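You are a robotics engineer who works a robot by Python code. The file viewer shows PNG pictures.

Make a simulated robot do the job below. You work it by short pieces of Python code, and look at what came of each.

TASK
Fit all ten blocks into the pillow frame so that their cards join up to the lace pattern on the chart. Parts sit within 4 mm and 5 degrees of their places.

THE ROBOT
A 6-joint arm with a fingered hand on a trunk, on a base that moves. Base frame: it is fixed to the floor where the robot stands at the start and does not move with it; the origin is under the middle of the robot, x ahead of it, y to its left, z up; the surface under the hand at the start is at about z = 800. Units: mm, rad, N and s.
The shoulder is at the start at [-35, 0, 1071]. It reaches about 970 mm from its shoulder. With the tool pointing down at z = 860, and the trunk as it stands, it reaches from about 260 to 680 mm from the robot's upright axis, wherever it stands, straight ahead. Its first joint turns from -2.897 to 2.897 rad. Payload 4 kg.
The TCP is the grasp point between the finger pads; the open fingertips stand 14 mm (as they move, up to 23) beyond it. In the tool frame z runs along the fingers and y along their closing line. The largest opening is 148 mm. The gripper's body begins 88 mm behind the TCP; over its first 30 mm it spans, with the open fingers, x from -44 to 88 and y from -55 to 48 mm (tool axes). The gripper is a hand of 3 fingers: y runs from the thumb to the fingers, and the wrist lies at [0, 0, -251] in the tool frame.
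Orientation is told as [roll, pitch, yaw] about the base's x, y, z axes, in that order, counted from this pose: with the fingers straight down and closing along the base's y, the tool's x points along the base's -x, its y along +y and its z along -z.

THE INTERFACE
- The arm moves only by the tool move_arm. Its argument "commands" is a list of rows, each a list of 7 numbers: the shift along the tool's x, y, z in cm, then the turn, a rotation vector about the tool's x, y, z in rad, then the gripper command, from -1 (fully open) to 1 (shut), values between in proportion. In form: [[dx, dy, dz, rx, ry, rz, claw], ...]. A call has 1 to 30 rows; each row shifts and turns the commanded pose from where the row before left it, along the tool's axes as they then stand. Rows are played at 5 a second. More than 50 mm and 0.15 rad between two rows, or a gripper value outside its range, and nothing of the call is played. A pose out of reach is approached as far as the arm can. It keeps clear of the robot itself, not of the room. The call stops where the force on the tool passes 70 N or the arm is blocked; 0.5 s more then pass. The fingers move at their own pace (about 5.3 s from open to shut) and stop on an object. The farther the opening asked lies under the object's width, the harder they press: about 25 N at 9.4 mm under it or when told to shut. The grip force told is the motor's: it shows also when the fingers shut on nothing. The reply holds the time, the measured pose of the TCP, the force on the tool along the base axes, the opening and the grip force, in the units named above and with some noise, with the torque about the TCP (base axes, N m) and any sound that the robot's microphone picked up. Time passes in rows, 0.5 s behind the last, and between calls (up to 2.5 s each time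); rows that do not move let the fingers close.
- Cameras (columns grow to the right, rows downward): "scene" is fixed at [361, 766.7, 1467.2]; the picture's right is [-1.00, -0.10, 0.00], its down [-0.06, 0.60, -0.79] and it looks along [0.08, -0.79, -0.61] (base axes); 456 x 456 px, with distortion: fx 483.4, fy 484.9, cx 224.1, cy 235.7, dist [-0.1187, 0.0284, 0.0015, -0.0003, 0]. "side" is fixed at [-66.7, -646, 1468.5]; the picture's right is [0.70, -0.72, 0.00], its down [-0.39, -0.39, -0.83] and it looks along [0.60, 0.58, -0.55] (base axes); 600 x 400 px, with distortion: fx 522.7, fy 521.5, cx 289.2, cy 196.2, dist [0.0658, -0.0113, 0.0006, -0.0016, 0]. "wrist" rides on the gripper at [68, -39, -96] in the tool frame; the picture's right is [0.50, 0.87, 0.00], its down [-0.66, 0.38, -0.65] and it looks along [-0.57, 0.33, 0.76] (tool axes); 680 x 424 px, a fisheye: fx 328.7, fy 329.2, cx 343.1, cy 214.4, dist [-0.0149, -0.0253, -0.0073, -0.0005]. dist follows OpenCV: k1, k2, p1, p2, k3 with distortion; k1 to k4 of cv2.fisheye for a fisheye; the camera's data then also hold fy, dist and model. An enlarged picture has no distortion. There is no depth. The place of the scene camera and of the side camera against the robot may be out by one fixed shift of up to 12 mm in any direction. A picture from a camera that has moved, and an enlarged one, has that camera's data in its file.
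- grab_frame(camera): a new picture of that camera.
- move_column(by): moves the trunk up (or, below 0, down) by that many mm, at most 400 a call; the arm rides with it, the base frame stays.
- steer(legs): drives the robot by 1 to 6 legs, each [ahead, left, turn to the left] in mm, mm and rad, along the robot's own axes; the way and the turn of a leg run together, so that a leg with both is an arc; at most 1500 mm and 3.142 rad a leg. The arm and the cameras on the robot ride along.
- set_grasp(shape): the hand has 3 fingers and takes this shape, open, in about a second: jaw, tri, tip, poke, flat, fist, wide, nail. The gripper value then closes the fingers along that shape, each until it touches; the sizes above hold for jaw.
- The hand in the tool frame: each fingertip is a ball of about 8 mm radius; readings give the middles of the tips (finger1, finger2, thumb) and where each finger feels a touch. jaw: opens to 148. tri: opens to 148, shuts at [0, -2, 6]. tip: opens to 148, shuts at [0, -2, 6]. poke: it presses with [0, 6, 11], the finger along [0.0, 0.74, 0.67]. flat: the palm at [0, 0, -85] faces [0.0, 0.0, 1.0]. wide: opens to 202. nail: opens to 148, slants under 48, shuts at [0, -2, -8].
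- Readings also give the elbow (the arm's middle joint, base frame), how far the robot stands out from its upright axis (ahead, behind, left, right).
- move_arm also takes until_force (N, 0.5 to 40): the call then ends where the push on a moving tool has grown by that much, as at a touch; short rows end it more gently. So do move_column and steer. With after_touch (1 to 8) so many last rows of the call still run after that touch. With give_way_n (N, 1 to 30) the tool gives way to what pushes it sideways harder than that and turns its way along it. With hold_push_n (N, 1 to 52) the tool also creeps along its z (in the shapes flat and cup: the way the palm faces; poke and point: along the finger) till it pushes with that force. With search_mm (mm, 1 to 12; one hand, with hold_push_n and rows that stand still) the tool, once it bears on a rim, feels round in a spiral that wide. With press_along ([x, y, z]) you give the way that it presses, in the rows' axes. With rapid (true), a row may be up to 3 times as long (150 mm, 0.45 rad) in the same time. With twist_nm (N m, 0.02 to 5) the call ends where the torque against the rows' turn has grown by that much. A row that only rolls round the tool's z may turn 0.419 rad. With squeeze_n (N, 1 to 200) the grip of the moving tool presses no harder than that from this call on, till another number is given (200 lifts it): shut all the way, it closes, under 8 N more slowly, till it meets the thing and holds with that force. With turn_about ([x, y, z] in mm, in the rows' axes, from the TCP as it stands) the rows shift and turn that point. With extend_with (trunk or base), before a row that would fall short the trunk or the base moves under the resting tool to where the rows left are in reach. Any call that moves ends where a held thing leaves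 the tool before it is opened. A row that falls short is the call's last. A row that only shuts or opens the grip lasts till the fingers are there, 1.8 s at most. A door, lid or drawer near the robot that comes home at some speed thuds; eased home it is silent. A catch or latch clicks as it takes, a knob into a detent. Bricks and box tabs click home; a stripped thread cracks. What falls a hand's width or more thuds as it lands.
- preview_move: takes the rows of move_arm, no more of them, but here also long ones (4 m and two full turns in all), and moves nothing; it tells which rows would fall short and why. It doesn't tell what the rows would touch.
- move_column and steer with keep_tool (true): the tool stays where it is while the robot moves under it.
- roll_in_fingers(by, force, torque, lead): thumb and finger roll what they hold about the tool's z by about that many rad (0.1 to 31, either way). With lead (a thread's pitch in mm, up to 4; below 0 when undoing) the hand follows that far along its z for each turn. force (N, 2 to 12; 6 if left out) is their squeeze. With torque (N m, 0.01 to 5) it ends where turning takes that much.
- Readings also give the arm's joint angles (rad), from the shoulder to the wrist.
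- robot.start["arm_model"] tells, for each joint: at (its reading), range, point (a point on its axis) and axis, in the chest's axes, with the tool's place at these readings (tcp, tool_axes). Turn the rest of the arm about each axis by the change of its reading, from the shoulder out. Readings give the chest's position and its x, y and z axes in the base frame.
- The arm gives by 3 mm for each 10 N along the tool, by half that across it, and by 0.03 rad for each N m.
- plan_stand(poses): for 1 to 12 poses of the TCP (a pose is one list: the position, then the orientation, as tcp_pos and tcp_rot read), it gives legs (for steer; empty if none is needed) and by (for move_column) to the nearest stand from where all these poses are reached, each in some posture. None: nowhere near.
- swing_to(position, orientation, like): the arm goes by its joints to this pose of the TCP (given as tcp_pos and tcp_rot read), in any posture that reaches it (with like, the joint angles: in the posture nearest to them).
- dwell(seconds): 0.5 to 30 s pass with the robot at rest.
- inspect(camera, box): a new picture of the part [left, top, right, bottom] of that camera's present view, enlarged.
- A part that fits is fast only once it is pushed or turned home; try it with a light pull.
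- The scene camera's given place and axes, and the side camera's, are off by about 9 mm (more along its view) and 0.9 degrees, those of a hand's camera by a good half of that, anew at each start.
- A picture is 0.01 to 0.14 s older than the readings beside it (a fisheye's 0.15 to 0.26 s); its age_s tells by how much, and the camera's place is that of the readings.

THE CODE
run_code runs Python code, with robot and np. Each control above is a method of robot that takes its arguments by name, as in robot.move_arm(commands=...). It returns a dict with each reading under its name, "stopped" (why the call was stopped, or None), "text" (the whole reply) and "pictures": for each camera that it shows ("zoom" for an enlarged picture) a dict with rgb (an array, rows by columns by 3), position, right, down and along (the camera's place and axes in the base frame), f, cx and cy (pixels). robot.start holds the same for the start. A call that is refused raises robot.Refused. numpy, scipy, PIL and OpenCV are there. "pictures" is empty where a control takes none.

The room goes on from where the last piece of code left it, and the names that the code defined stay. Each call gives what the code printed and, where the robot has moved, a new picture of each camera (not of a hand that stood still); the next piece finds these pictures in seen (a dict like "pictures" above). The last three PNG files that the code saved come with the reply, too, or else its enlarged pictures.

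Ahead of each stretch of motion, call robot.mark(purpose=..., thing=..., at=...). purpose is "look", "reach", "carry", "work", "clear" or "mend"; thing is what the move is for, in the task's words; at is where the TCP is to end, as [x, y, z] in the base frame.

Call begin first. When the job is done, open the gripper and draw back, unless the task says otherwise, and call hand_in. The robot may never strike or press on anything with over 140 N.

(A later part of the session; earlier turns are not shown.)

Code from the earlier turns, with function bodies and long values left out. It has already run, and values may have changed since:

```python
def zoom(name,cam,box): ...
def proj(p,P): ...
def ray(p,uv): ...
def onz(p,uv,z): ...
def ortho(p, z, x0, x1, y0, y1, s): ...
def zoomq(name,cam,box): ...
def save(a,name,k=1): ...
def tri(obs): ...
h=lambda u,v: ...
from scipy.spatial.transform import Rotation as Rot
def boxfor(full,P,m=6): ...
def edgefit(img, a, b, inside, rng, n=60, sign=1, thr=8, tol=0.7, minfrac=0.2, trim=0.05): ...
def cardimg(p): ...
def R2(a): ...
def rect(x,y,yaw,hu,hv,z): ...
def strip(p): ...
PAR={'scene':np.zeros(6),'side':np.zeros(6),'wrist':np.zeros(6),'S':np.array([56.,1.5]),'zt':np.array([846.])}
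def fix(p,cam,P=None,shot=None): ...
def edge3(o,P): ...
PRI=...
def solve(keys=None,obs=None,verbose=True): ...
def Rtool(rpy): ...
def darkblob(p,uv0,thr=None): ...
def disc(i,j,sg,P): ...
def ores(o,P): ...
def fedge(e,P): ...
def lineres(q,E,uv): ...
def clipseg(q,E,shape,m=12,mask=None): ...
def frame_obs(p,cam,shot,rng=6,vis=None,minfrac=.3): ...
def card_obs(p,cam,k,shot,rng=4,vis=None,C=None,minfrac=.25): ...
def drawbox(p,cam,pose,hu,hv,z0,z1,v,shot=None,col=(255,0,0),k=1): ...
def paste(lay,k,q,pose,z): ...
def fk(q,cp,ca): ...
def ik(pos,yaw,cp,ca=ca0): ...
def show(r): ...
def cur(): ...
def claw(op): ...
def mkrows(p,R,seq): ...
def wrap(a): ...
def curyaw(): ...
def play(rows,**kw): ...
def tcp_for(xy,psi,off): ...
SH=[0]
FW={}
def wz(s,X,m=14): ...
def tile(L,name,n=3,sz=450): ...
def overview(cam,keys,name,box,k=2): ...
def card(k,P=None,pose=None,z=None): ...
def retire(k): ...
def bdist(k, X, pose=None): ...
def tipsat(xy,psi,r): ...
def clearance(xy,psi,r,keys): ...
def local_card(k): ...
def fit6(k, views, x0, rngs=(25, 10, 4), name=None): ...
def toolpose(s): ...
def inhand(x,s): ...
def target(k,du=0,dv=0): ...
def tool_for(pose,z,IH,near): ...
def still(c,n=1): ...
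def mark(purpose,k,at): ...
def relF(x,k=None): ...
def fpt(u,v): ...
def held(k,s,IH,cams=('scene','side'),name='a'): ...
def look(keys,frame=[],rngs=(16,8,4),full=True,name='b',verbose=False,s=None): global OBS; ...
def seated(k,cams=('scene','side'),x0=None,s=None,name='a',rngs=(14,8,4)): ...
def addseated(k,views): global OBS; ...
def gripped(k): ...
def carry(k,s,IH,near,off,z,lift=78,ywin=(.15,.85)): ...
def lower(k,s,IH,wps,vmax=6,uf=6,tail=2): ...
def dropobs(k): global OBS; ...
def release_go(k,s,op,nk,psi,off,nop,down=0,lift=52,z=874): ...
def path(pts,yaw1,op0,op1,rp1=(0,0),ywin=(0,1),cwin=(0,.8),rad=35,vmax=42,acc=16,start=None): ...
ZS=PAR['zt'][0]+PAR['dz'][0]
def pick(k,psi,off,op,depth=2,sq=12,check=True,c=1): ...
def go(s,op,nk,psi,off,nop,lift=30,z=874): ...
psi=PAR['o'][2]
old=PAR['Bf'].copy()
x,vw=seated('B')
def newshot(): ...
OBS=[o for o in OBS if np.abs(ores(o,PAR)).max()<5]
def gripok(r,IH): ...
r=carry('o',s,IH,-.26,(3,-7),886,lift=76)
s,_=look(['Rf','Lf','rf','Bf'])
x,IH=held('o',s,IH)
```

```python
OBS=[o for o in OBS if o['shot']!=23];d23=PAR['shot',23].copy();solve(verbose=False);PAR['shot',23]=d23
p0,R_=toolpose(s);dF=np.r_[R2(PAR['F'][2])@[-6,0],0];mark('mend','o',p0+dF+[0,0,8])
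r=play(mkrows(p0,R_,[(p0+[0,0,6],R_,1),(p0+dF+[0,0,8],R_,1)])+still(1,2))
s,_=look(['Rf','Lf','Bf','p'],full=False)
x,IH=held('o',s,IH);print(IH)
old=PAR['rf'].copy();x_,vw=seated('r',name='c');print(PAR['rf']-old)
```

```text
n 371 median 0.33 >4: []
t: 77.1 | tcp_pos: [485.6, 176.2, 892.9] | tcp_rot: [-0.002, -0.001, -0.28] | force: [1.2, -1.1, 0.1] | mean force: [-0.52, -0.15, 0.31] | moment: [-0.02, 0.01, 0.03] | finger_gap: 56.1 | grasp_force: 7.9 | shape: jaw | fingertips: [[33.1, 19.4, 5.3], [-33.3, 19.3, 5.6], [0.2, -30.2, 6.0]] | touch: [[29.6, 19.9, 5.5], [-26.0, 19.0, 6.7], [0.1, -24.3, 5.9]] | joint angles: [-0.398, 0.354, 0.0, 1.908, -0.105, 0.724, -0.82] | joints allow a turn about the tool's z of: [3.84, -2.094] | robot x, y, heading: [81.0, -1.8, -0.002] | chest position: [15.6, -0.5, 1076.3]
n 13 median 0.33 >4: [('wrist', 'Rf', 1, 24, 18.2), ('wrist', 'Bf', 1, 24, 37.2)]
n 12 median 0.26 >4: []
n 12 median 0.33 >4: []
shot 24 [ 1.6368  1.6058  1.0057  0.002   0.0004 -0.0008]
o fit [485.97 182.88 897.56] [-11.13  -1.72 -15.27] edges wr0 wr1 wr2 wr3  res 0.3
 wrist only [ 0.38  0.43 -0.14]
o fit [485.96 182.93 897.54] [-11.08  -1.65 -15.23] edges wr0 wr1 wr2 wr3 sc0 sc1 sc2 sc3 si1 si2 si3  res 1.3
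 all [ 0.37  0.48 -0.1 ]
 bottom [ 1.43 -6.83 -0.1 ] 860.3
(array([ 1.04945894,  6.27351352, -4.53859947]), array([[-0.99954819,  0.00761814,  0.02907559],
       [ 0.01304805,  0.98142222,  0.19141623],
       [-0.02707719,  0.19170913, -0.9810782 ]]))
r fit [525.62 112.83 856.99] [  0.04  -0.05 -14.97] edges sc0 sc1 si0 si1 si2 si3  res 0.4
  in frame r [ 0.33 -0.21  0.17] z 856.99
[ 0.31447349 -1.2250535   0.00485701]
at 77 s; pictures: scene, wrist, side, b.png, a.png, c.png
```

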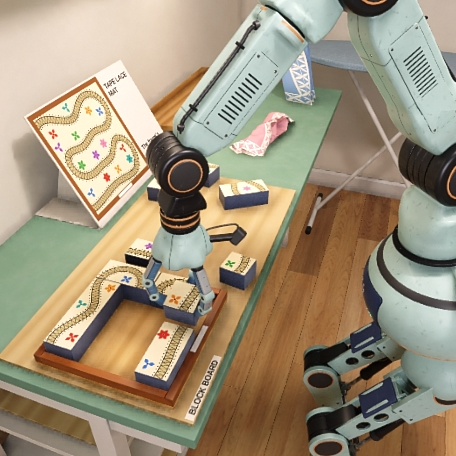

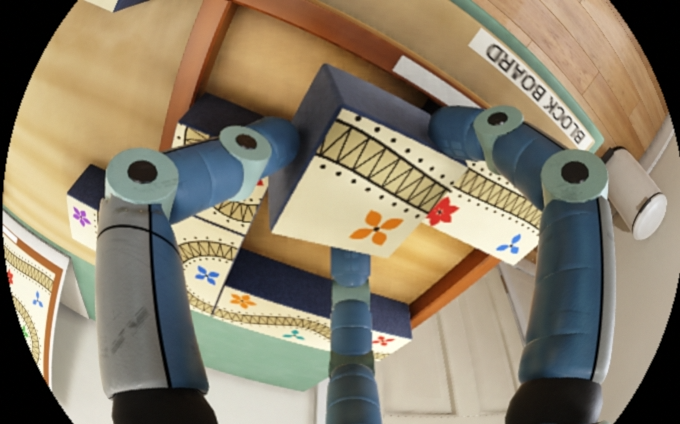

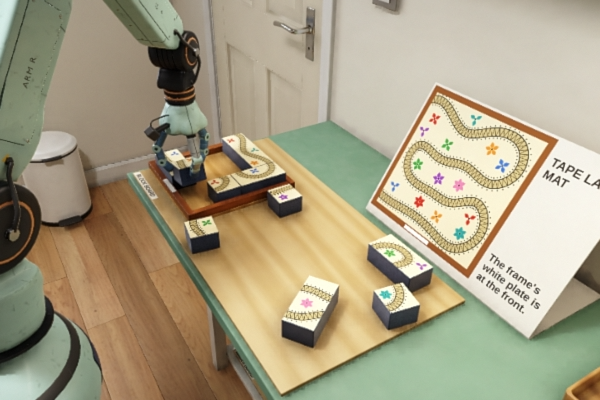

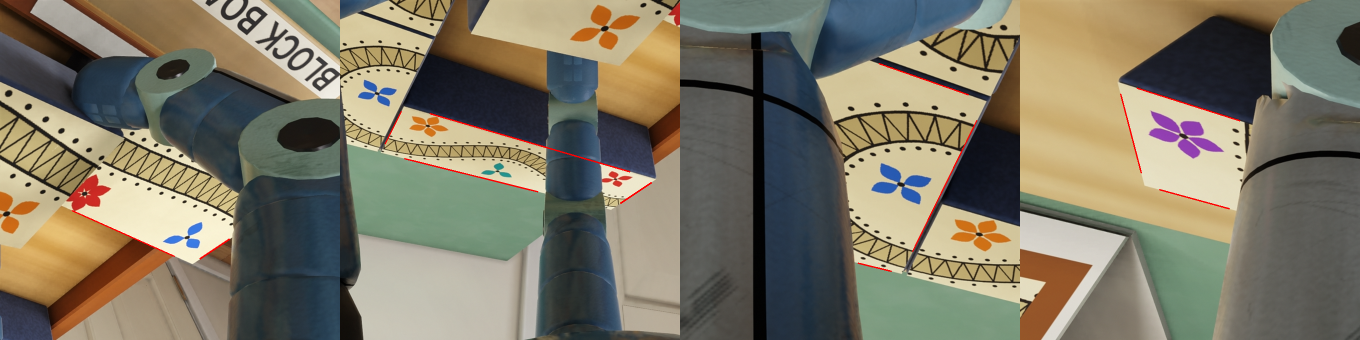

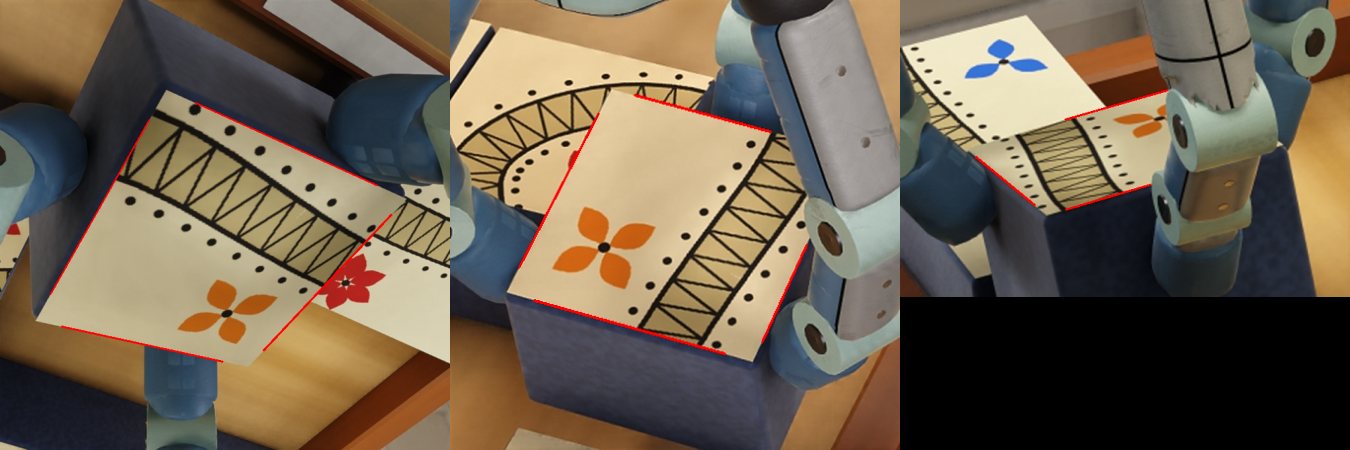

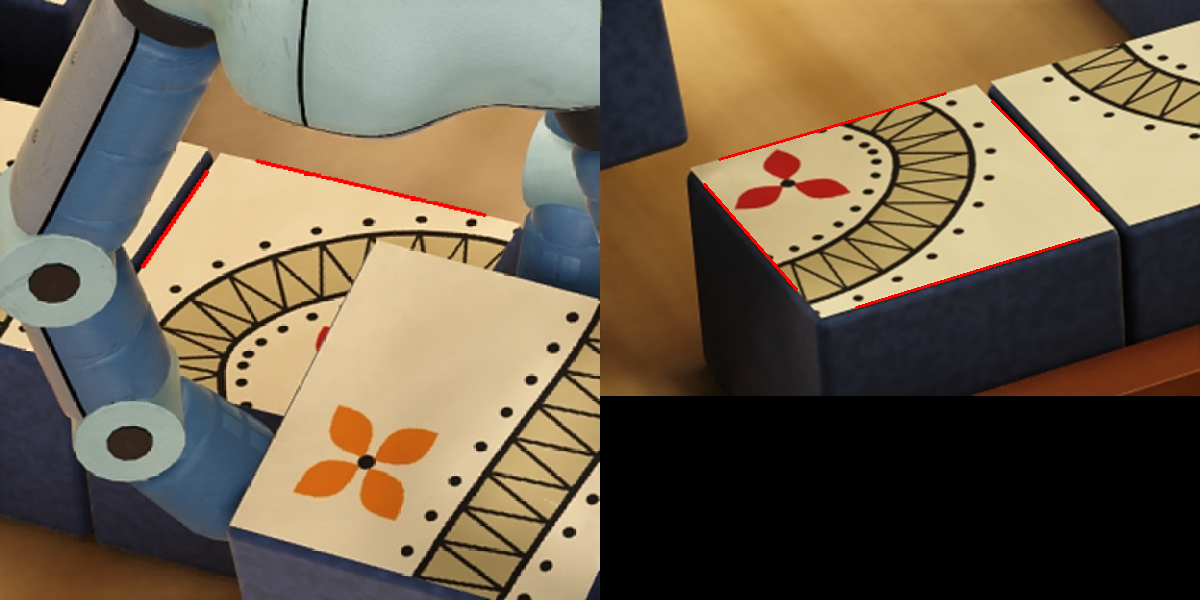

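```python
dropobs('rf');addseated('r',vw);OBS=[o for o in OBS if np.abs(ores(o,PAR)).max()<5]
def blockmove(k,s,x,IH,u,v,z,n):
    Rb0=Rot.from_euler('xyz',x[3:]);tg=target(k,u,v);Rb1=Rot.from_euler('z',tg[2]);seq=[]
    for f in np.arange(1,n+1)/n:
        Rb=(Rb0*Rot.from_rotvec((Rb0.inv()*Rb1).as_rotvec()*f)).as_matrix();R=Rb@IH[1].T
        seq.append((x[:3]*(1-f)+np.r_[tg[:2],z]*f-R@IH[0],R,1))
    return mkrows(*toolpose(s),seq),seq[-1][0]
rows,T=blockmove('o',s,x,IH,-2,-2,900,4);mark('mend','o',T)
r=play(rows+still(1,2))
s,_=look(['Rf','Lf','Bf','p'],full=False)
x,IH=held('o',s,IH);print(IH[0])
```

```text
t: 78.4 | tcp_pos: [480.6, 174.4, 896.1] | tcp_rot: [0.196, 0.031, -0.266] | force: [0.0, -0.4, -1.2] | mean force: [0.81, 0.23, -0.21] | moment: [0.0, -0.02, 0.02] | finger_gap: 55.8 | grasp_force: 7.3 | shape: jaw | fingertips: [[33.1, 19.4, 5.3], [-33.3, 19.3, 5.6], [0.2, -30.2, 6.0]] | touch: [[28.8, 20.3, 5.4], [-26.7, 19.1, 5.6], [-0.1, -24.4, 5.7]] | joint angles: [-0.295, 0.305, 0.0, 2.0, 0.236, 0.607, -1.199] | joints allow a turn about the tool's z of: [4.189, -1.745] | robot x, y, heading: [81.0, -1.8, -0.002] | chest position: [15.5, -0.5, 1076.3]
n 13 median 0.61 >4: [('wrist', 'Rf', 1, 25, 6.7), ('wrist', 'Bf', 3, 25, 4.5), ('wrist', 'p', 2, 25, 36.0)]
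n 12 median 0.58 >4: [('wrist', 'Rf', 1, 25, 7.2)]
n 12 median 0.66 >4: [('wrist', 'Rf', 1, 25, 5.7), ('wrist', 'Bf', 3, 25, 4.0)]
shot 25 [ 1.0974  1.2573  0.5431 -0.0031  0.0012  0.0004]
o fit [482.36 180.43 900.54] [  0.55  -0.01 -14.99] edges wr0 wr1 wr2 wr3  res 0.4
 wrist only [-2.46 -2.88  0.14]
o fit [482.31 180.53 900.52] [  0.59  -0.   -14.94] edges wr0 wr1 wr2 wr3 sc0 sc1 sc2 sc3 si1 si2 si3  res 4.4
 all [-2.53 -2.8   0.2 ]
 bottom [-2.53 -2.41  0.2 ] 862.5
[ 1.0711743   6.16462212 -4.35941455]
at 78 s; pictures: scene, wrist, side, b.png, a.png
```

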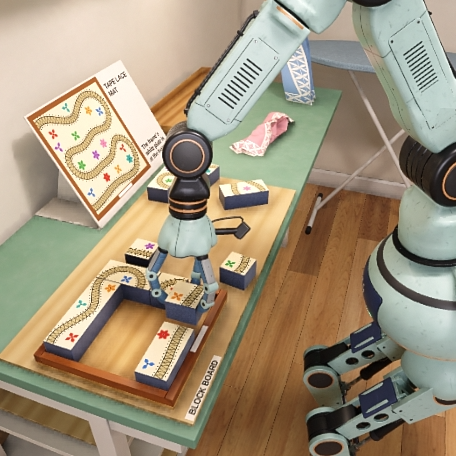

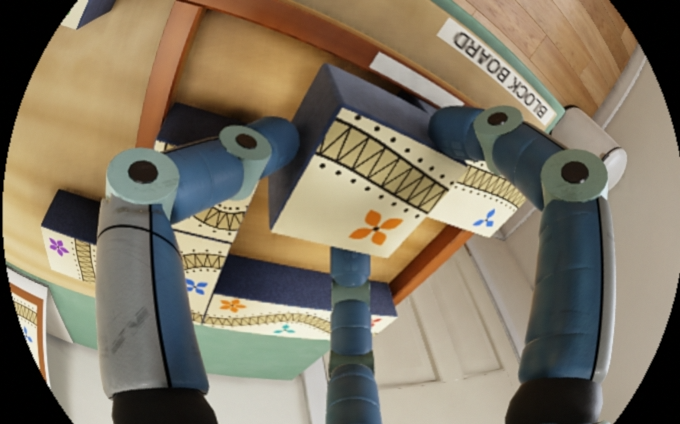

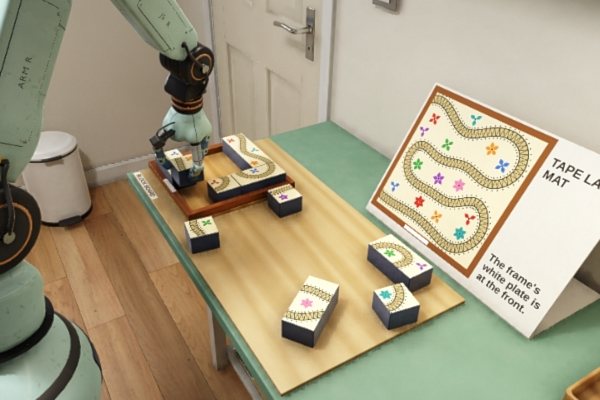

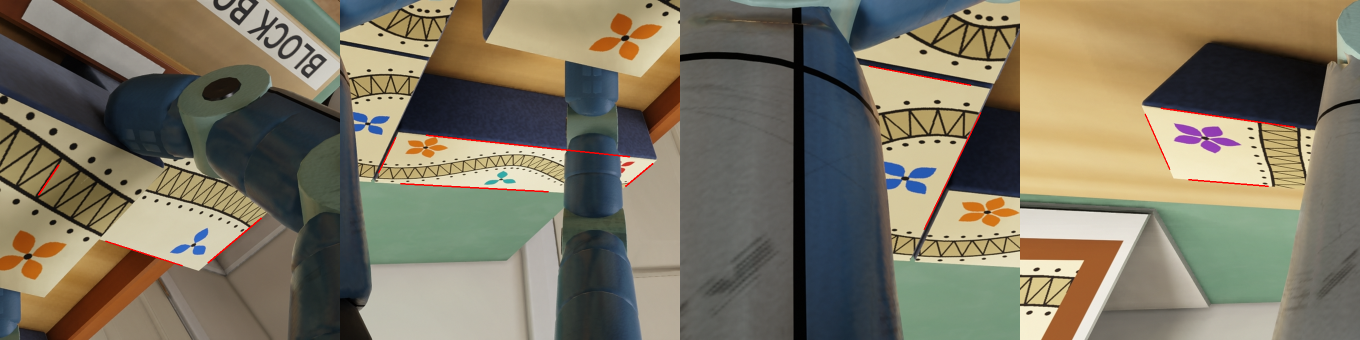

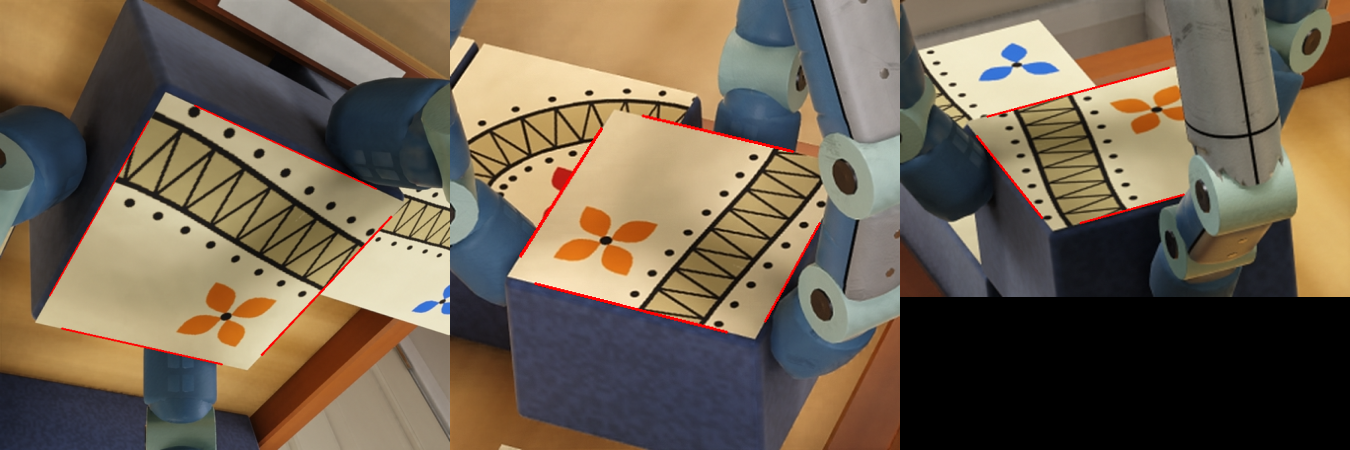

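```python
OBS=[o for o in OBS if o['shot']!=25]
r=lower('o',s,IH,[(-2,-2,890),(.8,0,879),(.6,.2,870),(-.4,1,ZS+.3)],uf=3)
s,_=look(['Lf','Bf','p'],full=False)
x,IH=held('o',s,IH);print(IH[0])
```

```text
t: 80.8 | tcp_pos: [483.1, 178.0, 852.9] | tcp_rot: [0.182, 0.03, -0.272] | force: [0.3, -0.6, -0.9] | mean force: [0.53, 0.12, -0.21] | moment: [-0.05, 0.04, 0.0] | finger_gap: 55.6 | grasp_force: 8.4 | shape: jaw | fingertips: [[33.1, 19.4, 5.3], [-33.3, 19.3, 5.6], [0.2, -31.1, 5.3]] | touch: [[27.9, 19.3, 6.6], [-28.1, 18.5, 5.8], [0.0, -23.3, 5.5]] | joint angles: [-0.302, 0.401, 0.0, 1.997, 0.241, 0.52, -1.204] | joints allow a turn about the tool's z of: [4.189, -1.745] | robot x, y, heading: [81.0, -1.8, -0.002] | chest position: [15.5, -0.5, 1076.3]
n 10 median 0.55 >4: []
n 10 median 0.58 >4: []
n 10 median 0.56 >4: []
shot 26 [ 1.4365  1.1846  0.2902  0.     -0.0005  0.0017]
o fit [485.45 183.08 857.26] [  0.05   0.15 -15.34] edges wr0 wr1 wr2 wr3  res 0.2
 wrist only [-0.17  0.48 -0.2 ]
o fit [485.63 183.26 856.98] [  0.25   0.   -15.3 ] edges wr0 wr1 wr2 wr3 sc0 sc1 sc2 sc3 si2 si3  res 5.5
 all [-0.04  0.7  -0.16]
 bottom [-0.04  0.87 -0.16] 819.0
[ 0.69316111  6.09733439 -4.20232472]
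at 81 s; pictures: scene, wrist, side, b.png, a.png
```

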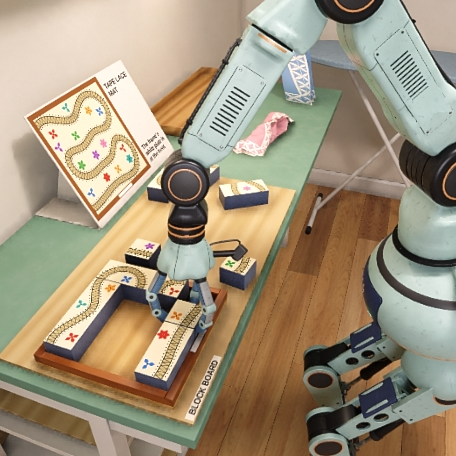

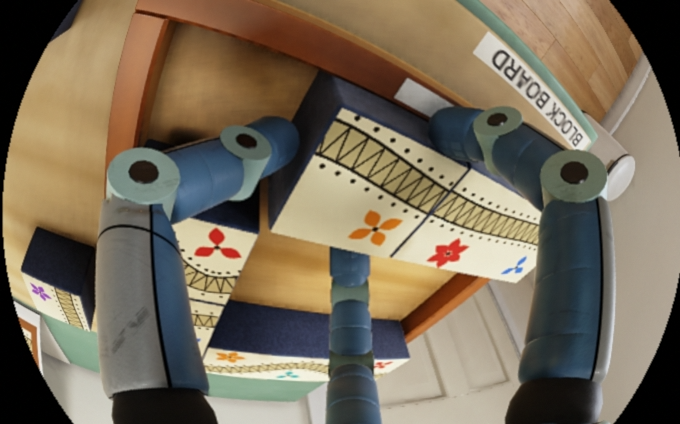

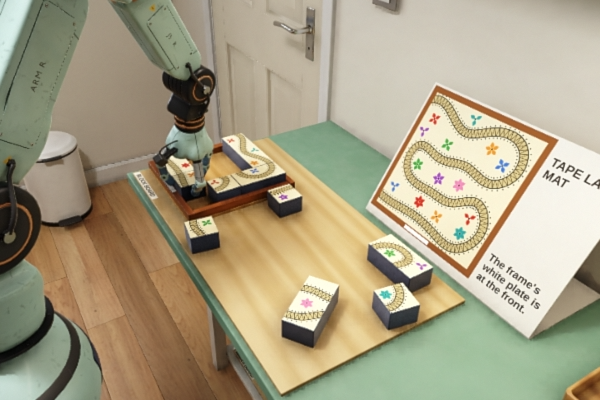

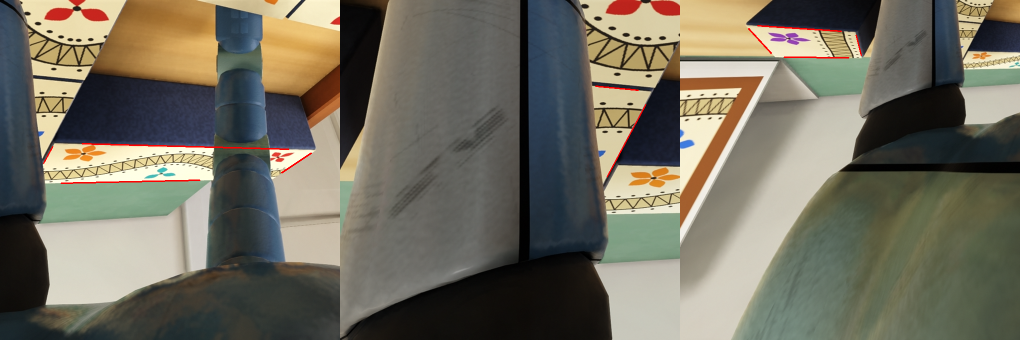

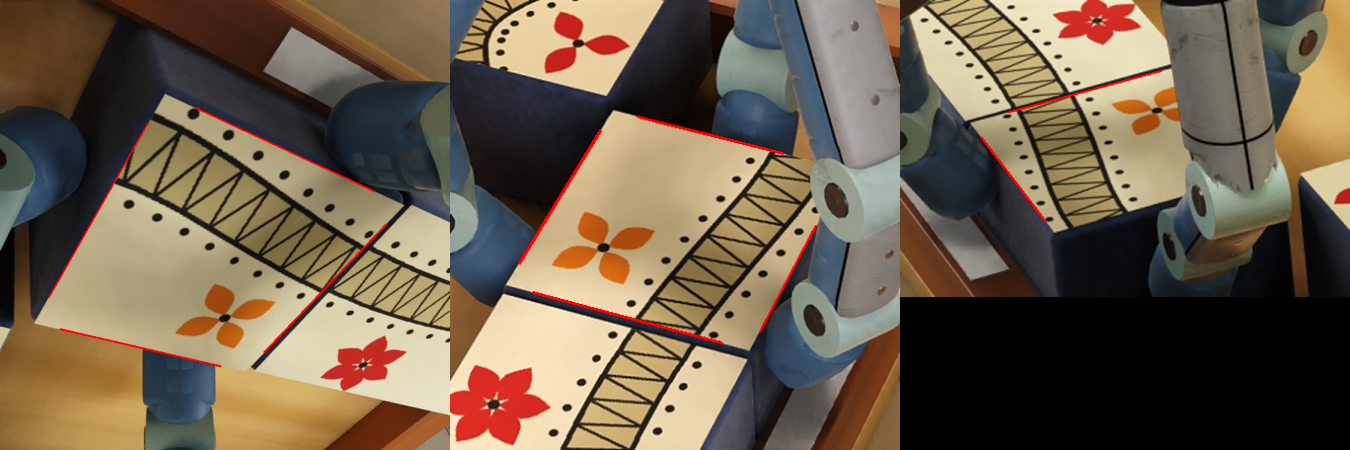

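```python
psi=PAR['G'][2];clearance(tcp_for(PAR['G'][:2],psi,(0,-13)),psi,55,'GtP')
r=release_go('o',s,76,'G',psi,(0,-13),94)
x,vw=seated('o');addseated('o',vw)
for k in 'rR':
    old=PAR[k+'f'].copy();x,vw=seated(k,name=None);print(PAR[k+'f']-old);dropobs(k+'f');addseated(k,vw)
s,_=look('Gt')
```

```text
tip gaps to G [4.7 4.7 6.2]
t: 82.0 | tcp_pos: [483.1, 178.1, 853.1] | tcp_rot: [0.182, 0.03, -0.272] | force: [0.8, 0.2, 1.0] | mean force: [-0.11, -0.11, -0.2] | moment: [-0.02, -0.01, -0.03] | finger_gap: 75.7 | grasp_force: 0.1 | shape: jaw | fingertips: [[41.4, 22.9, 6.4], [-39.8, 23.0, 6.8], [-0.3, -44.7, 5.6]] | joint angles: [-0.302, 0.401, 0.0, 1.997, 0.243, 0.52, -1.204] | joints allow a turn about the tool's z of: [4.189, -1.745] | robot x, y, heading: [81.0, -1.8, -0.002] | chest position: [15.5, -0.5, 1076.3]
16 [ 613.5 -293.9  874. ] -1.818
t: 85.7 | tcp_pos: [610.0, -293.4, 874.2] | tcp_rot: [-0.004, -0.005, -1.824] | force: [1.0, -0.5, 0.1] | mean force: [0.02, -0.15, -0.4] | moment: [0.02, -0.02, 0.01] | finger_gap: 93.2 | grasp_force: 0.0 | shape: jaw | fingertips: [[46.7, 27.2, 6.1], [-46.4, 26.9, 5.6], [0.0, -55.6, 6.3]] | joint angles: [0.49, 0.764, 0.0, 1.189, 0.087, 1.04, -0.278] | joints allow a turn about the tool's z of: [3.142, -2.618] | robot x, y, heading: [81.0, -1.8, -0.002] | chest position: [15.4, -0.5, 1076.3]
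o fit [485.55 183.81 857.04] [  0.01   0.02 -15.18] edges sc0 sc1 sc2 sc3 si0 si1 si2 si3  res 0.5
  in frame o [-0.26  1.21 -0.05] z 857.04
r fit [525.63 112.81 857.  ] [  0.05  -0.01 -14.97] edges sc0 sc1 sc2 sc3 si0 si1 si2 si3  res 0.8
  in frame r [ 0.35 -0.23  0.17] z 857.0
[ 0.00854083 -0.01828202  0.0000137 ]
R fit [507.3  265.25 857.05] [ -0.    -0.03 -15.14] edges sc0 sc1 sc2 sc3 si0 si1 si2 si3  res 0.4
  in frame R [-0.52  0.57 -0.  ] z 857.05
[ 0.02764207  0.06810626 -0.00042554]
n 5 median 0.23 >4: []
n 6 median 0.41 >4: []
n 6 median 0.41 >4: []
n 402 median 0.32 >4: []
shot 27 [-1.1507  0.8197 -0.4112  0.0011  0.0001 -0.0013]
at 86 s; pictures: scene, wrist, side, a.png, b.png
```

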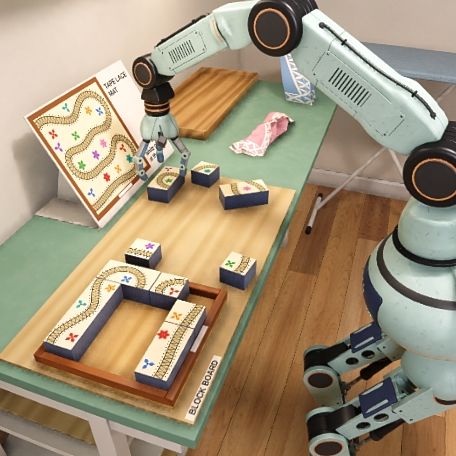

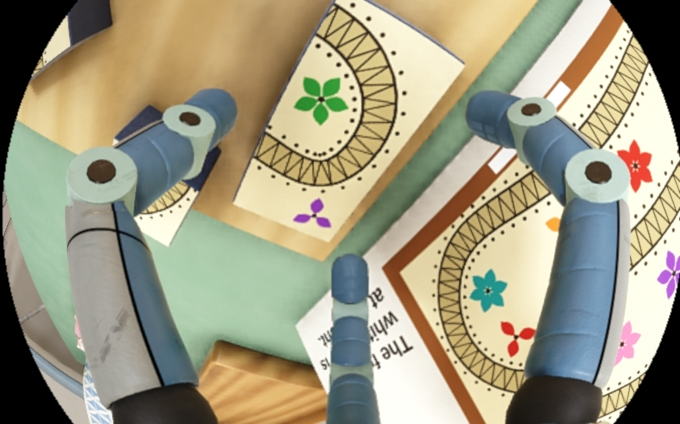

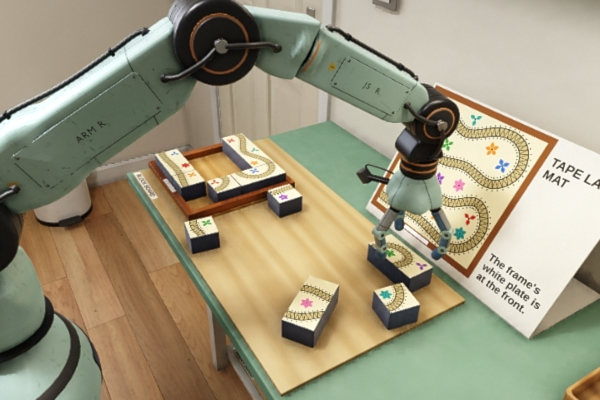

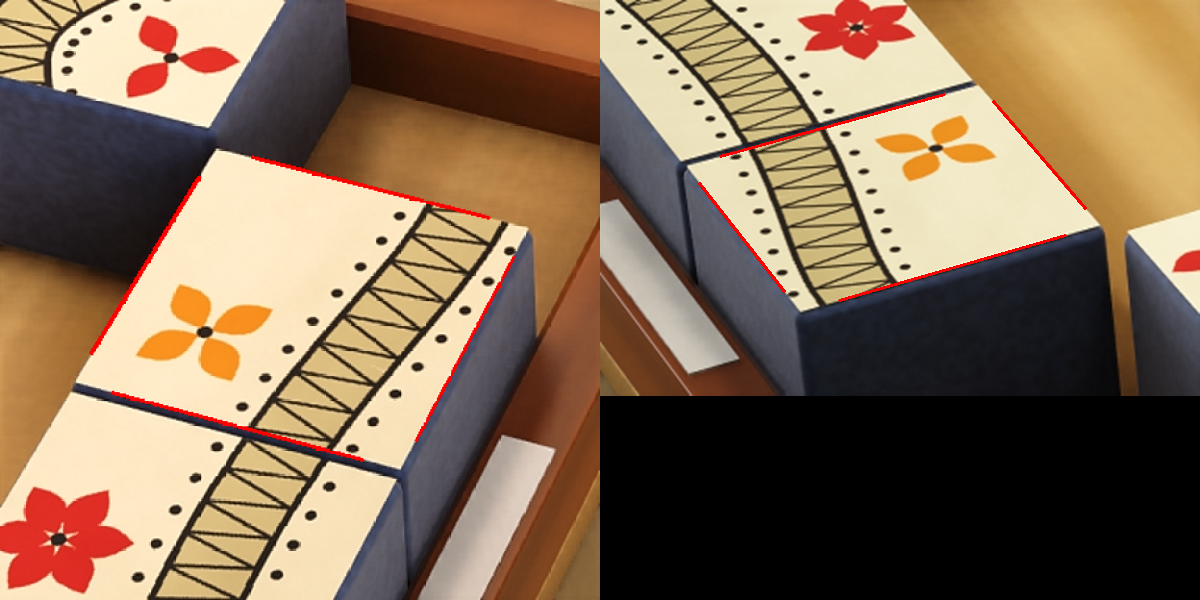

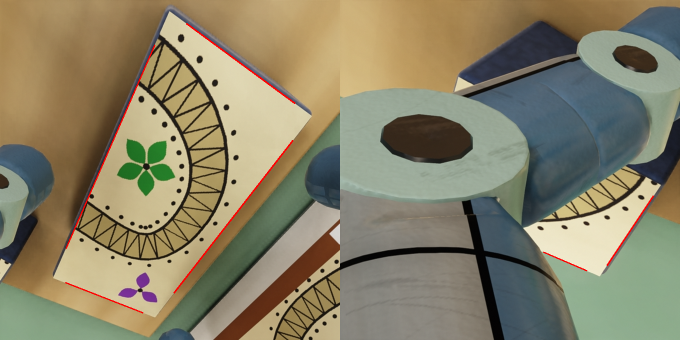

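```python
r=pick('G',PAR['G'][2],(0,-13),94,depth=2.5,sq=11)
s,IH=gripped('G');assert gripok(r,IH)
IH=(IH[0]+[0,-1,0],IH[1])
r=carry('G',s,IH,-.26,(-1,-3),905,lift=84)
s,_=look(['Rf','Lf','Bf'],frame=[fpt(115,115)],full=False)
x,IH=held('G',s,IH);print(IH)
```

```text
edges seen 4 to [ 613.6 -293.9  846.5]
t: 87.3 | tcp_pos: [613.0, -293.5, 848.3] | tcp_rot: [-0.003, 0.004, -1.813] | force: [-0.1, 0.0, 0.0] | moment: [0.01, -0.02, -0.02] | finger_gap: 93.2 | grasp_force: 0.1 | shape: jaw | fingertips: [[46.7, 27.2, 6.1], [-46.4, 26.9, 5.6], [0.0, -55.6, 6.3]] | joint angles: [0.485, 0.815, 0.0, 1.173, 0.096, 1.009, -0.29] | joints allow a turn about the tool's z of: [3.316, -2.618] | robot x, y, heading: [81.0, -1.8, -0.002] | chest position: [15.5, -0.5, 1076.3]
t: 89.4 | tcp_pos: [613.1, -293.5, 848.6] | tcp_rot: [-0.003, 0.004, -1.813] | force: [0.3, 1.0, 0.8] | mean force: [-0.1, 0.05, 0.07] | moment: [-0.01, 0.01, 0.01] | finger_gap: 66.7 | grasp_force: 11.0 | shape: jaw | fingertips: [[28.6, 19.6, 4.9], [-27.6, 20.3, 5.6], [0.9, -46.9, 6.2]] | touch: [[28.0, 14.2, 5.4], [-27.3, 13.7, 5.0], [-0.3, -42.8, 6.3]] | joint angles: [0.485, 0.813, 0.0, 1.175, 0.096, 1.009, -0.288] | joints allow a turn about the tool's z of: [3.316, -2.618] | robot x, y, heading: [81.0, -1.8, -0.002] | chest position: [15.5, -0.5, 1076.3]
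was [ 600.95 -290.7   849.01] -104.14
G fit [ 600.61 -289.81  848.66] [   0.39    0.13 -103.88] edges wr0 wr1 wr2 wr3  res 0.2
[ -0.64 -13.87  -1.53]
[598.4 281.5 903.4] -0.263 [-0.007  0.003]
19
t: 93.8 | tcp_pos: [600.4, 280.3, 902.5] | tcp_rot: [-0.01, 0.01, -0.27] | force: [-0.4, 0.6, 0.0] | mean force: [0.13, 0.1, -0.72] | moment: [0.03, 0.0, -0.01] | finger_gap: 67.9 | grasp_force: 11.1 | shape: jaw | fingertips: [[27.2, 18.1, 5.0], [-29.5, 19.3, 4.5], [0.5, -47.9, 5.4]] | touch: [[28.5, 13.3, 4.3], [-28.7, 13.3, 5.2], [-0.2, -42.9, 5.6]] | joint angles: [-0.483, 0.696, 0.0, 1.234, -0.091, 1.075, -0.777] | joints allow a turn about the tool's z of: [3.665, -2.094] | robot x, y, heading: [81.0, -1.8, -0.002] | chest position: [15.5, -0.5, 1076.3]
n 9 median 0.18 >4: [('wrist', 'Lf', 0, 29, 6.4)]
n 10 median 0.17 >4: [('wrist', 'Lf', 0, 29, 6.2)]
n 10 median 0.17 >4: [('wrist', 'Lf', 0, 29, 6.1)]
shot 29 [ 0.836  -0.0365  0.4024  0.0003 -0.0002  0.0001]
G fit [598.26 265.33 904.48] [  0.06   0.69 -15.58] edges wr0 wr1 wr2 wr3  res 0.2
 wrist only [ 2.41 -3.84 -0.46]
G fit [598.27 265.37 904.46] [  0.13   0.68 -15.57] edges wr0 wr1 wr2 wr3 sc0 sc1 sc2 sc3 si0 si1 si2 si3  res 0.9
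 all [ 2.42 -3.8  -0.45]
 bottom [ 1.96 -3.71 -0.45] 866.5
(array([ -0.69646952, -15.78226015,  -1.34346239]), array([[-0.99999487, -0.00151304, -0.00282288],
       [-0.00148552,  0.99995157, -0.00972853],
       [ 0.00283746, -0.00972429, -0.99994869]]))
at 94 s; pictures: scene, wrist, side, b.png, a.png
```

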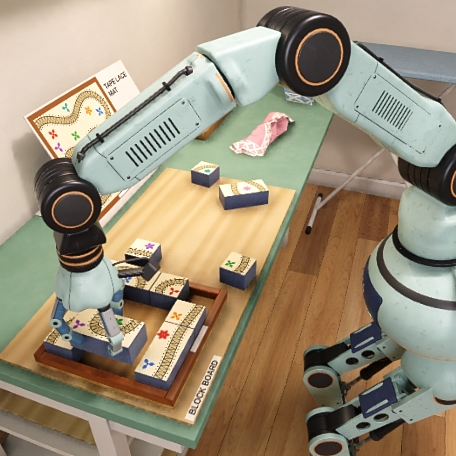

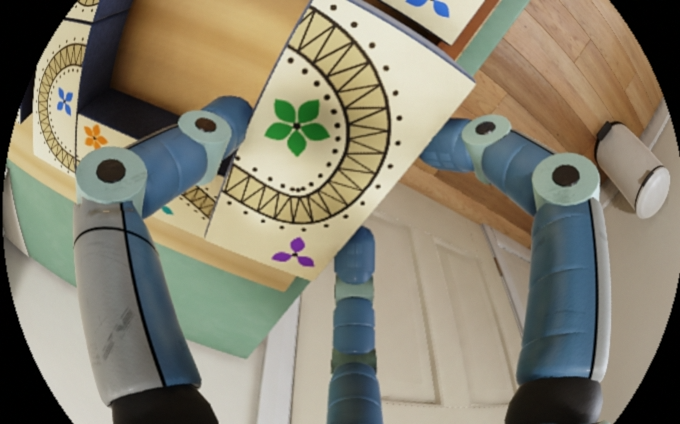

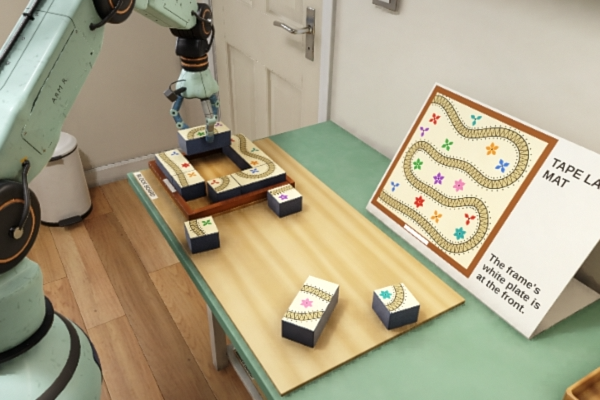

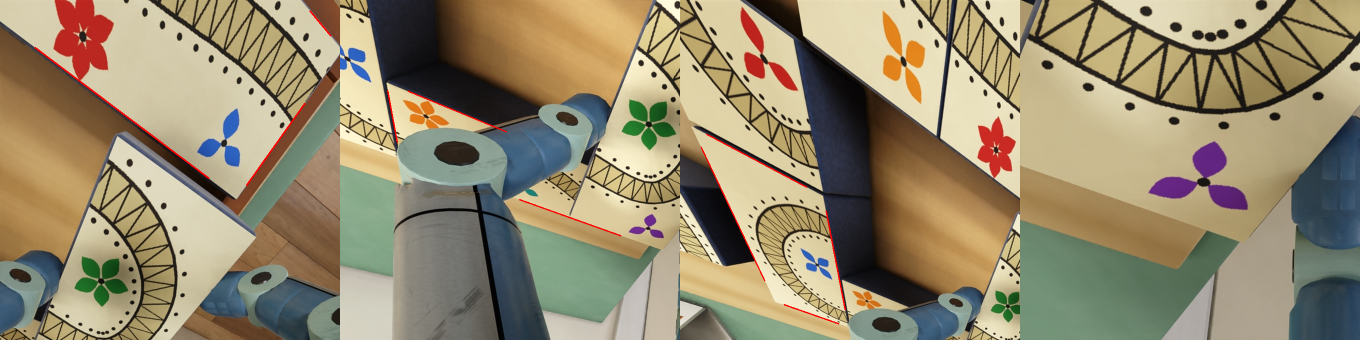

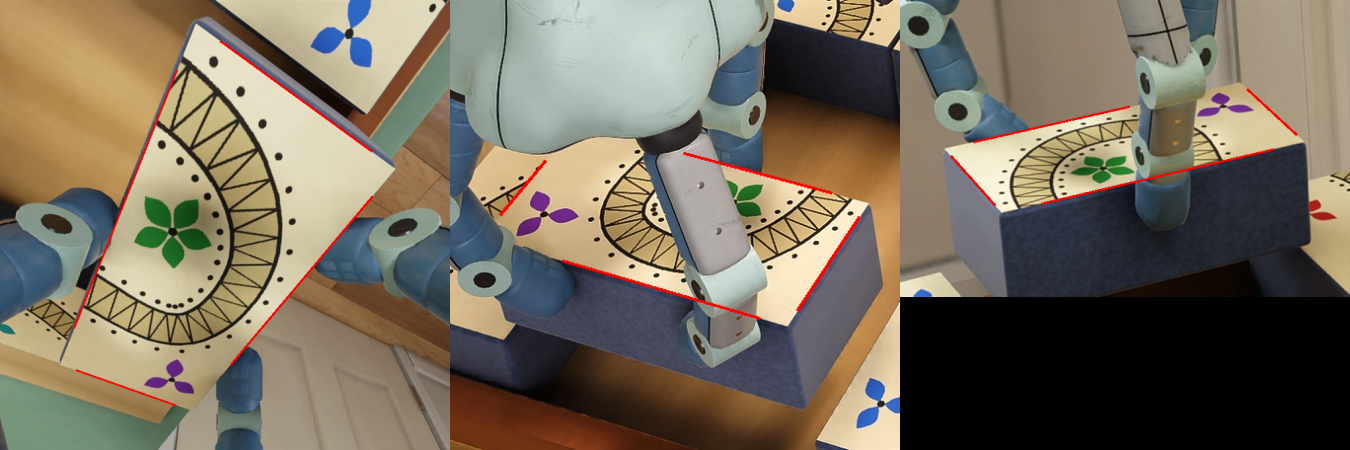

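```python
OBS=[o for o in OBS if np.abs(ores(o,PAR)).max()<5]
def bottom(k,x):
    b=x[:3]-39*Rot.from_euler('xyz',x[3:]).as_matrix()[:,2];return relF(np.r_[b,x[5]],k)
rows,T=blockmove('G',s,x,IH,.2,-1.7,899.8,2)
r=play(rows+still(1,1))
s,_=look(['Rf','Lf','Bf'],full=False)
x,IH=held('G',s,IH);b=bottom('G',x)
if abs(b[0])<.9 and abs(b[2])<.7:
    r=lower('G',s,IH,[(0,-1.5,892),(0,-.8,871),(0,.6,ZS+.2)],uf=4)
    s,_=look(['Rf','Lf','Bf'],full=False)
    x,IH=held('G',s,IH)
```

```text
t: 94.4 | tcp_pos: [599.1, 282.0, 898.0] | tcp_rot: [-0.011, -0.006, -0.264] | force: [0.2, 0.0, -0.6] | moment: [0.01, -0.01, 0.0] | finger_gap: 67.9 | grasp_force: 10.5 | shape: jaw | fingertips: [[27.2, 18.1, 5.0], [-29.5, 19.3, 4.5], [0.5, -47.9, 5.4]] | touch: [[27.7, 12.7, 4.9], [-28.6, 13.5, 4.3], [-0.1, -42.7, 5.3]] | joint angles: [-0.492, 0.693, 0.0, 1.258, -0.108, 1.044, -0.764] | joints allow a turn about the tool's z of: [3.665, -2.094] | robot x, y, heading: [81.0, -1.8, -0.002] | chest position: [15.5, -0.4, 1076.3]
n 10 median 0.35 >4: []
n 10 median 0.32 >4: []
n 10 median 0.31 >4: []
shot 30 [ 1.5301 -0.7096  2.93    0.0025  0.0022  0.0007]
G fit [597.63 266.64 900.94] [ -0.47  -0.48 -15.22] edges wr0 wr1 wr2 wr3  res 1.4
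 wrist only [ 1.46 -2.74 -0.1 ]
G fit [597.73 266.56 899.28] [  0.21  -2.23 -15.07] edges wr0 wr1 wr2 wr3 sc1 sc2 sc3 si2 si3  res 7.0
 all [ 1.58 -2.79  0.05]
 bottom [ 3.06 -2.65  0.05] 861.3
at 94 s; pictures: scene, wrist, side, b.png, a.png
```

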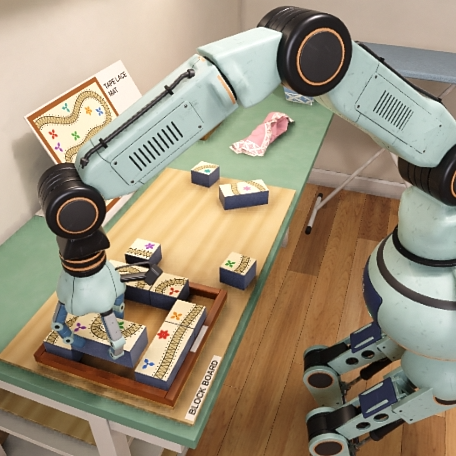

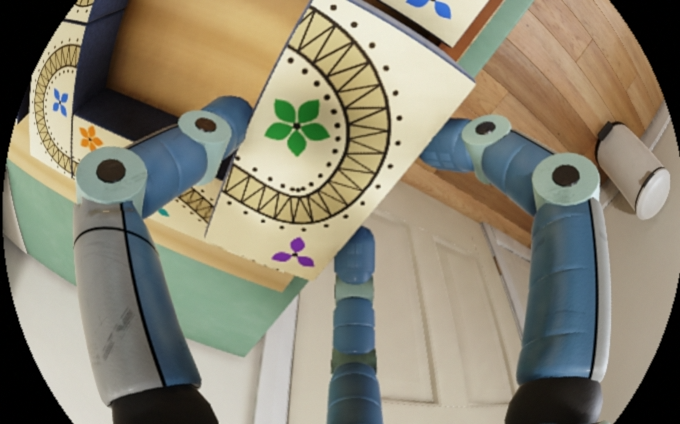

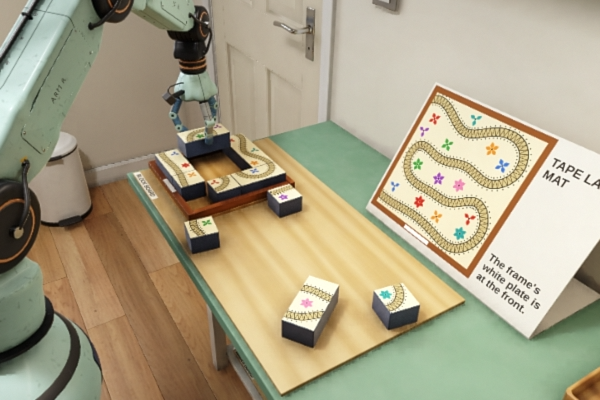

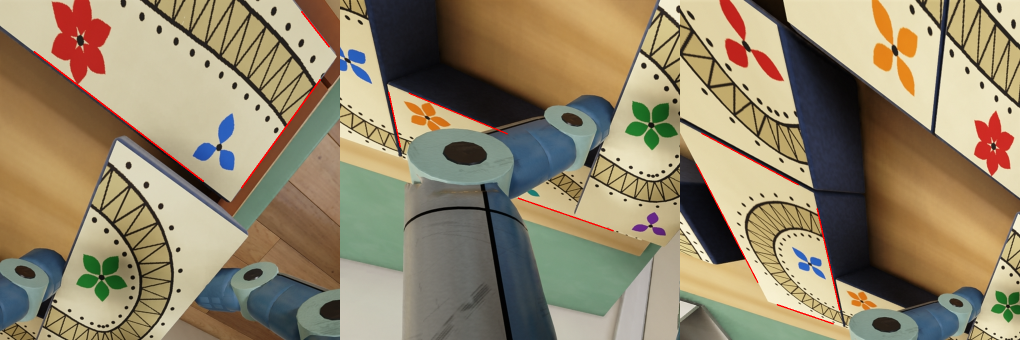

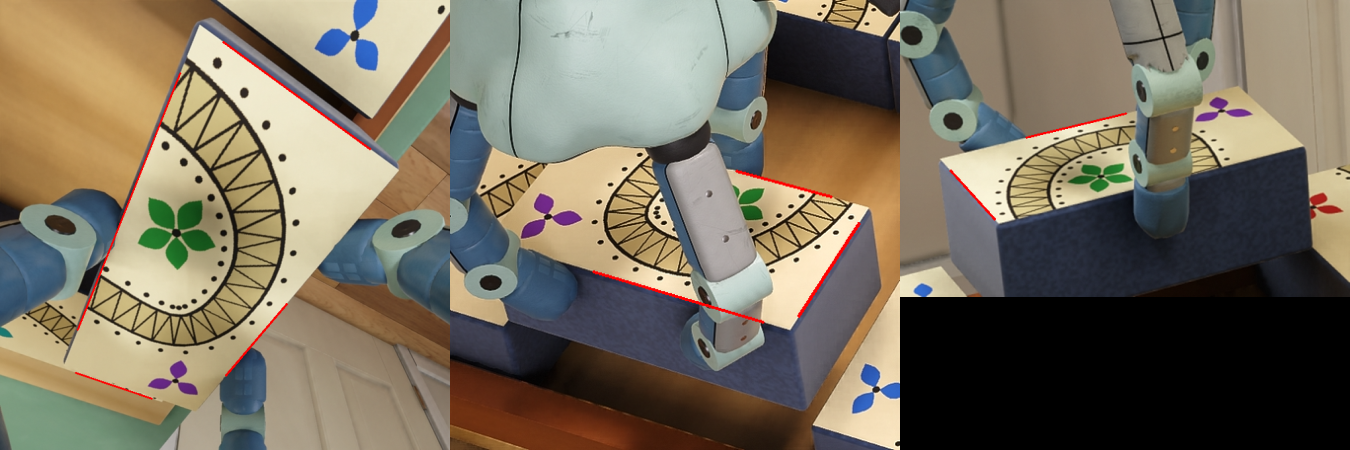

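```python
OBS=[o for o in OBS if o['shot']!=30];PAR['shot',30]=PAR['shot',29].copy()
show(robot.dwell(seconds=.5))
s,_=look(['Rf','Lf','Bf'],full=False)
x,IH=held('G',s,IH);b=bottom('G',x)
if abs(b[0])<.9 and abs(b[2])<.7:
    r=lower('G',s,IH,[(0,-1.5,892),(0,-.8,871),(0,.6,ZS+.2)],uf=4,tail=3)
    s,_=look(['Rf','Lf','Bf'],full=False)
    x,IH=held('G',s,IH)
```

```text
t: 94.9 | tcp_pos: [599.0, 282.1, 898.2] | tcp_rot: [-0.011, -0.008, -0.264] | force: [-0.3, -0.2, -0.4] | mean force: [0.08, -0.11, -0.39] | moment: [0.0, -0.01, 0.01] | finger_gap: 67.9 | grasp_force: 10.7 | shape: jaw | fingertips: [[27.2, 18.1, 5.0], [-29.5, 19.3, 4.5], [0.5, -47.9, 5.4]] | touch: [[27.8, 12.6, 4.8], [-29.1, 13.1, 4.3], [-0.1, -43.2, 6.3]] | joint angles: [-0.492, 0.693, 0.0, 1.258, -0.108, 1.044, -0.763] | robot x, y, heading: [81.0, -1.8, -0.002] | chest position: [15.5, -0.5, 1076.3]
n 10 median 0.21 >4: []
n 10 median 0.27 >4: []
n 10 median 0.27 >4: []
shot 31 [ 0.4041  0.4288  1.3873 -0.0003 -0.0001 -0.0008]
G fit [596.65 267.53 900.24] [ -0.23  -1.43 -15.26] edges wr0 wr1 wr2 wr3  res 5.4
 wrist only [ 0.28 -2.13 -0.15]
G fit [596.66 267.52 899.13] [  0.1   -0.29 -15.27] edges wr0 wr1 wr2 wr3 sc0 sc1 sc2 sc3 si0 si1 si2 si3  res 0.6
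 all [ 0.29 -2.14 -0.15]
 bottom [ 0.48 -2.07 -0.15] 861.1
t: 97.6 | tcp_pos: [599.2, 284.0, 855.8] | tcp_rot: [-0.012, -0.007, -0.26] | force: [-1.1, -2.0, -1.6] | mean force: [-0.54, -1.22, -0.35] | moment: [-0.06, 0.03, -0.05] | finger_gap: 66.5 | grasp_force: 10.7 | shape: jaw | fingertips: [[26.1, 20.0, 3.4], [-26.6, 18.8, 3.8], [-0.3, -46.9, 6.0]] | touch: [[26.6, 14.0, 3.7], [-26.3, 13.8, 5.1], [0.3, -42.3, 6.1]] | joint angles: [-0.49, 0.756, 0.0, 1.271, -0.113, 0.972, -0.764] | joints allow a turn about the tool's z of: [3.665, -2.094] | robot x, y, heading: [81.0, -1.8, -0.002] | chest position: [15.5, -0.6, 1076.3]
n 8 median 0.32 >4: []
n 9 median 0.49 >4: []
n 9 median 0.42 >4: []
shot 32 [ 1.2061  1.206   0.4289  0.0006  0.0005 -0.0007]
G fit [597.66 270.07 857.19] [ -0.07  -0.09 -15.13] edges wr0 wr1 wr2 wr3  res 0.2
 wrist only [ 0.6   0.58 -0.01]
G fit [597.66 270.09 857.22] [ -0.14  -0.08 -15.13] edges wr0 wr1 wr2 wr3 sc0 sc1 sc2 sc3 si0 si1 si2 si3  res 0.5
 all [ 0.59  0.6  -0.01]
 bottom [ 0.64  0.51 -0.01] 819.2
at 98 s; pictures: scene, wrist, side, b.png, a.png
```

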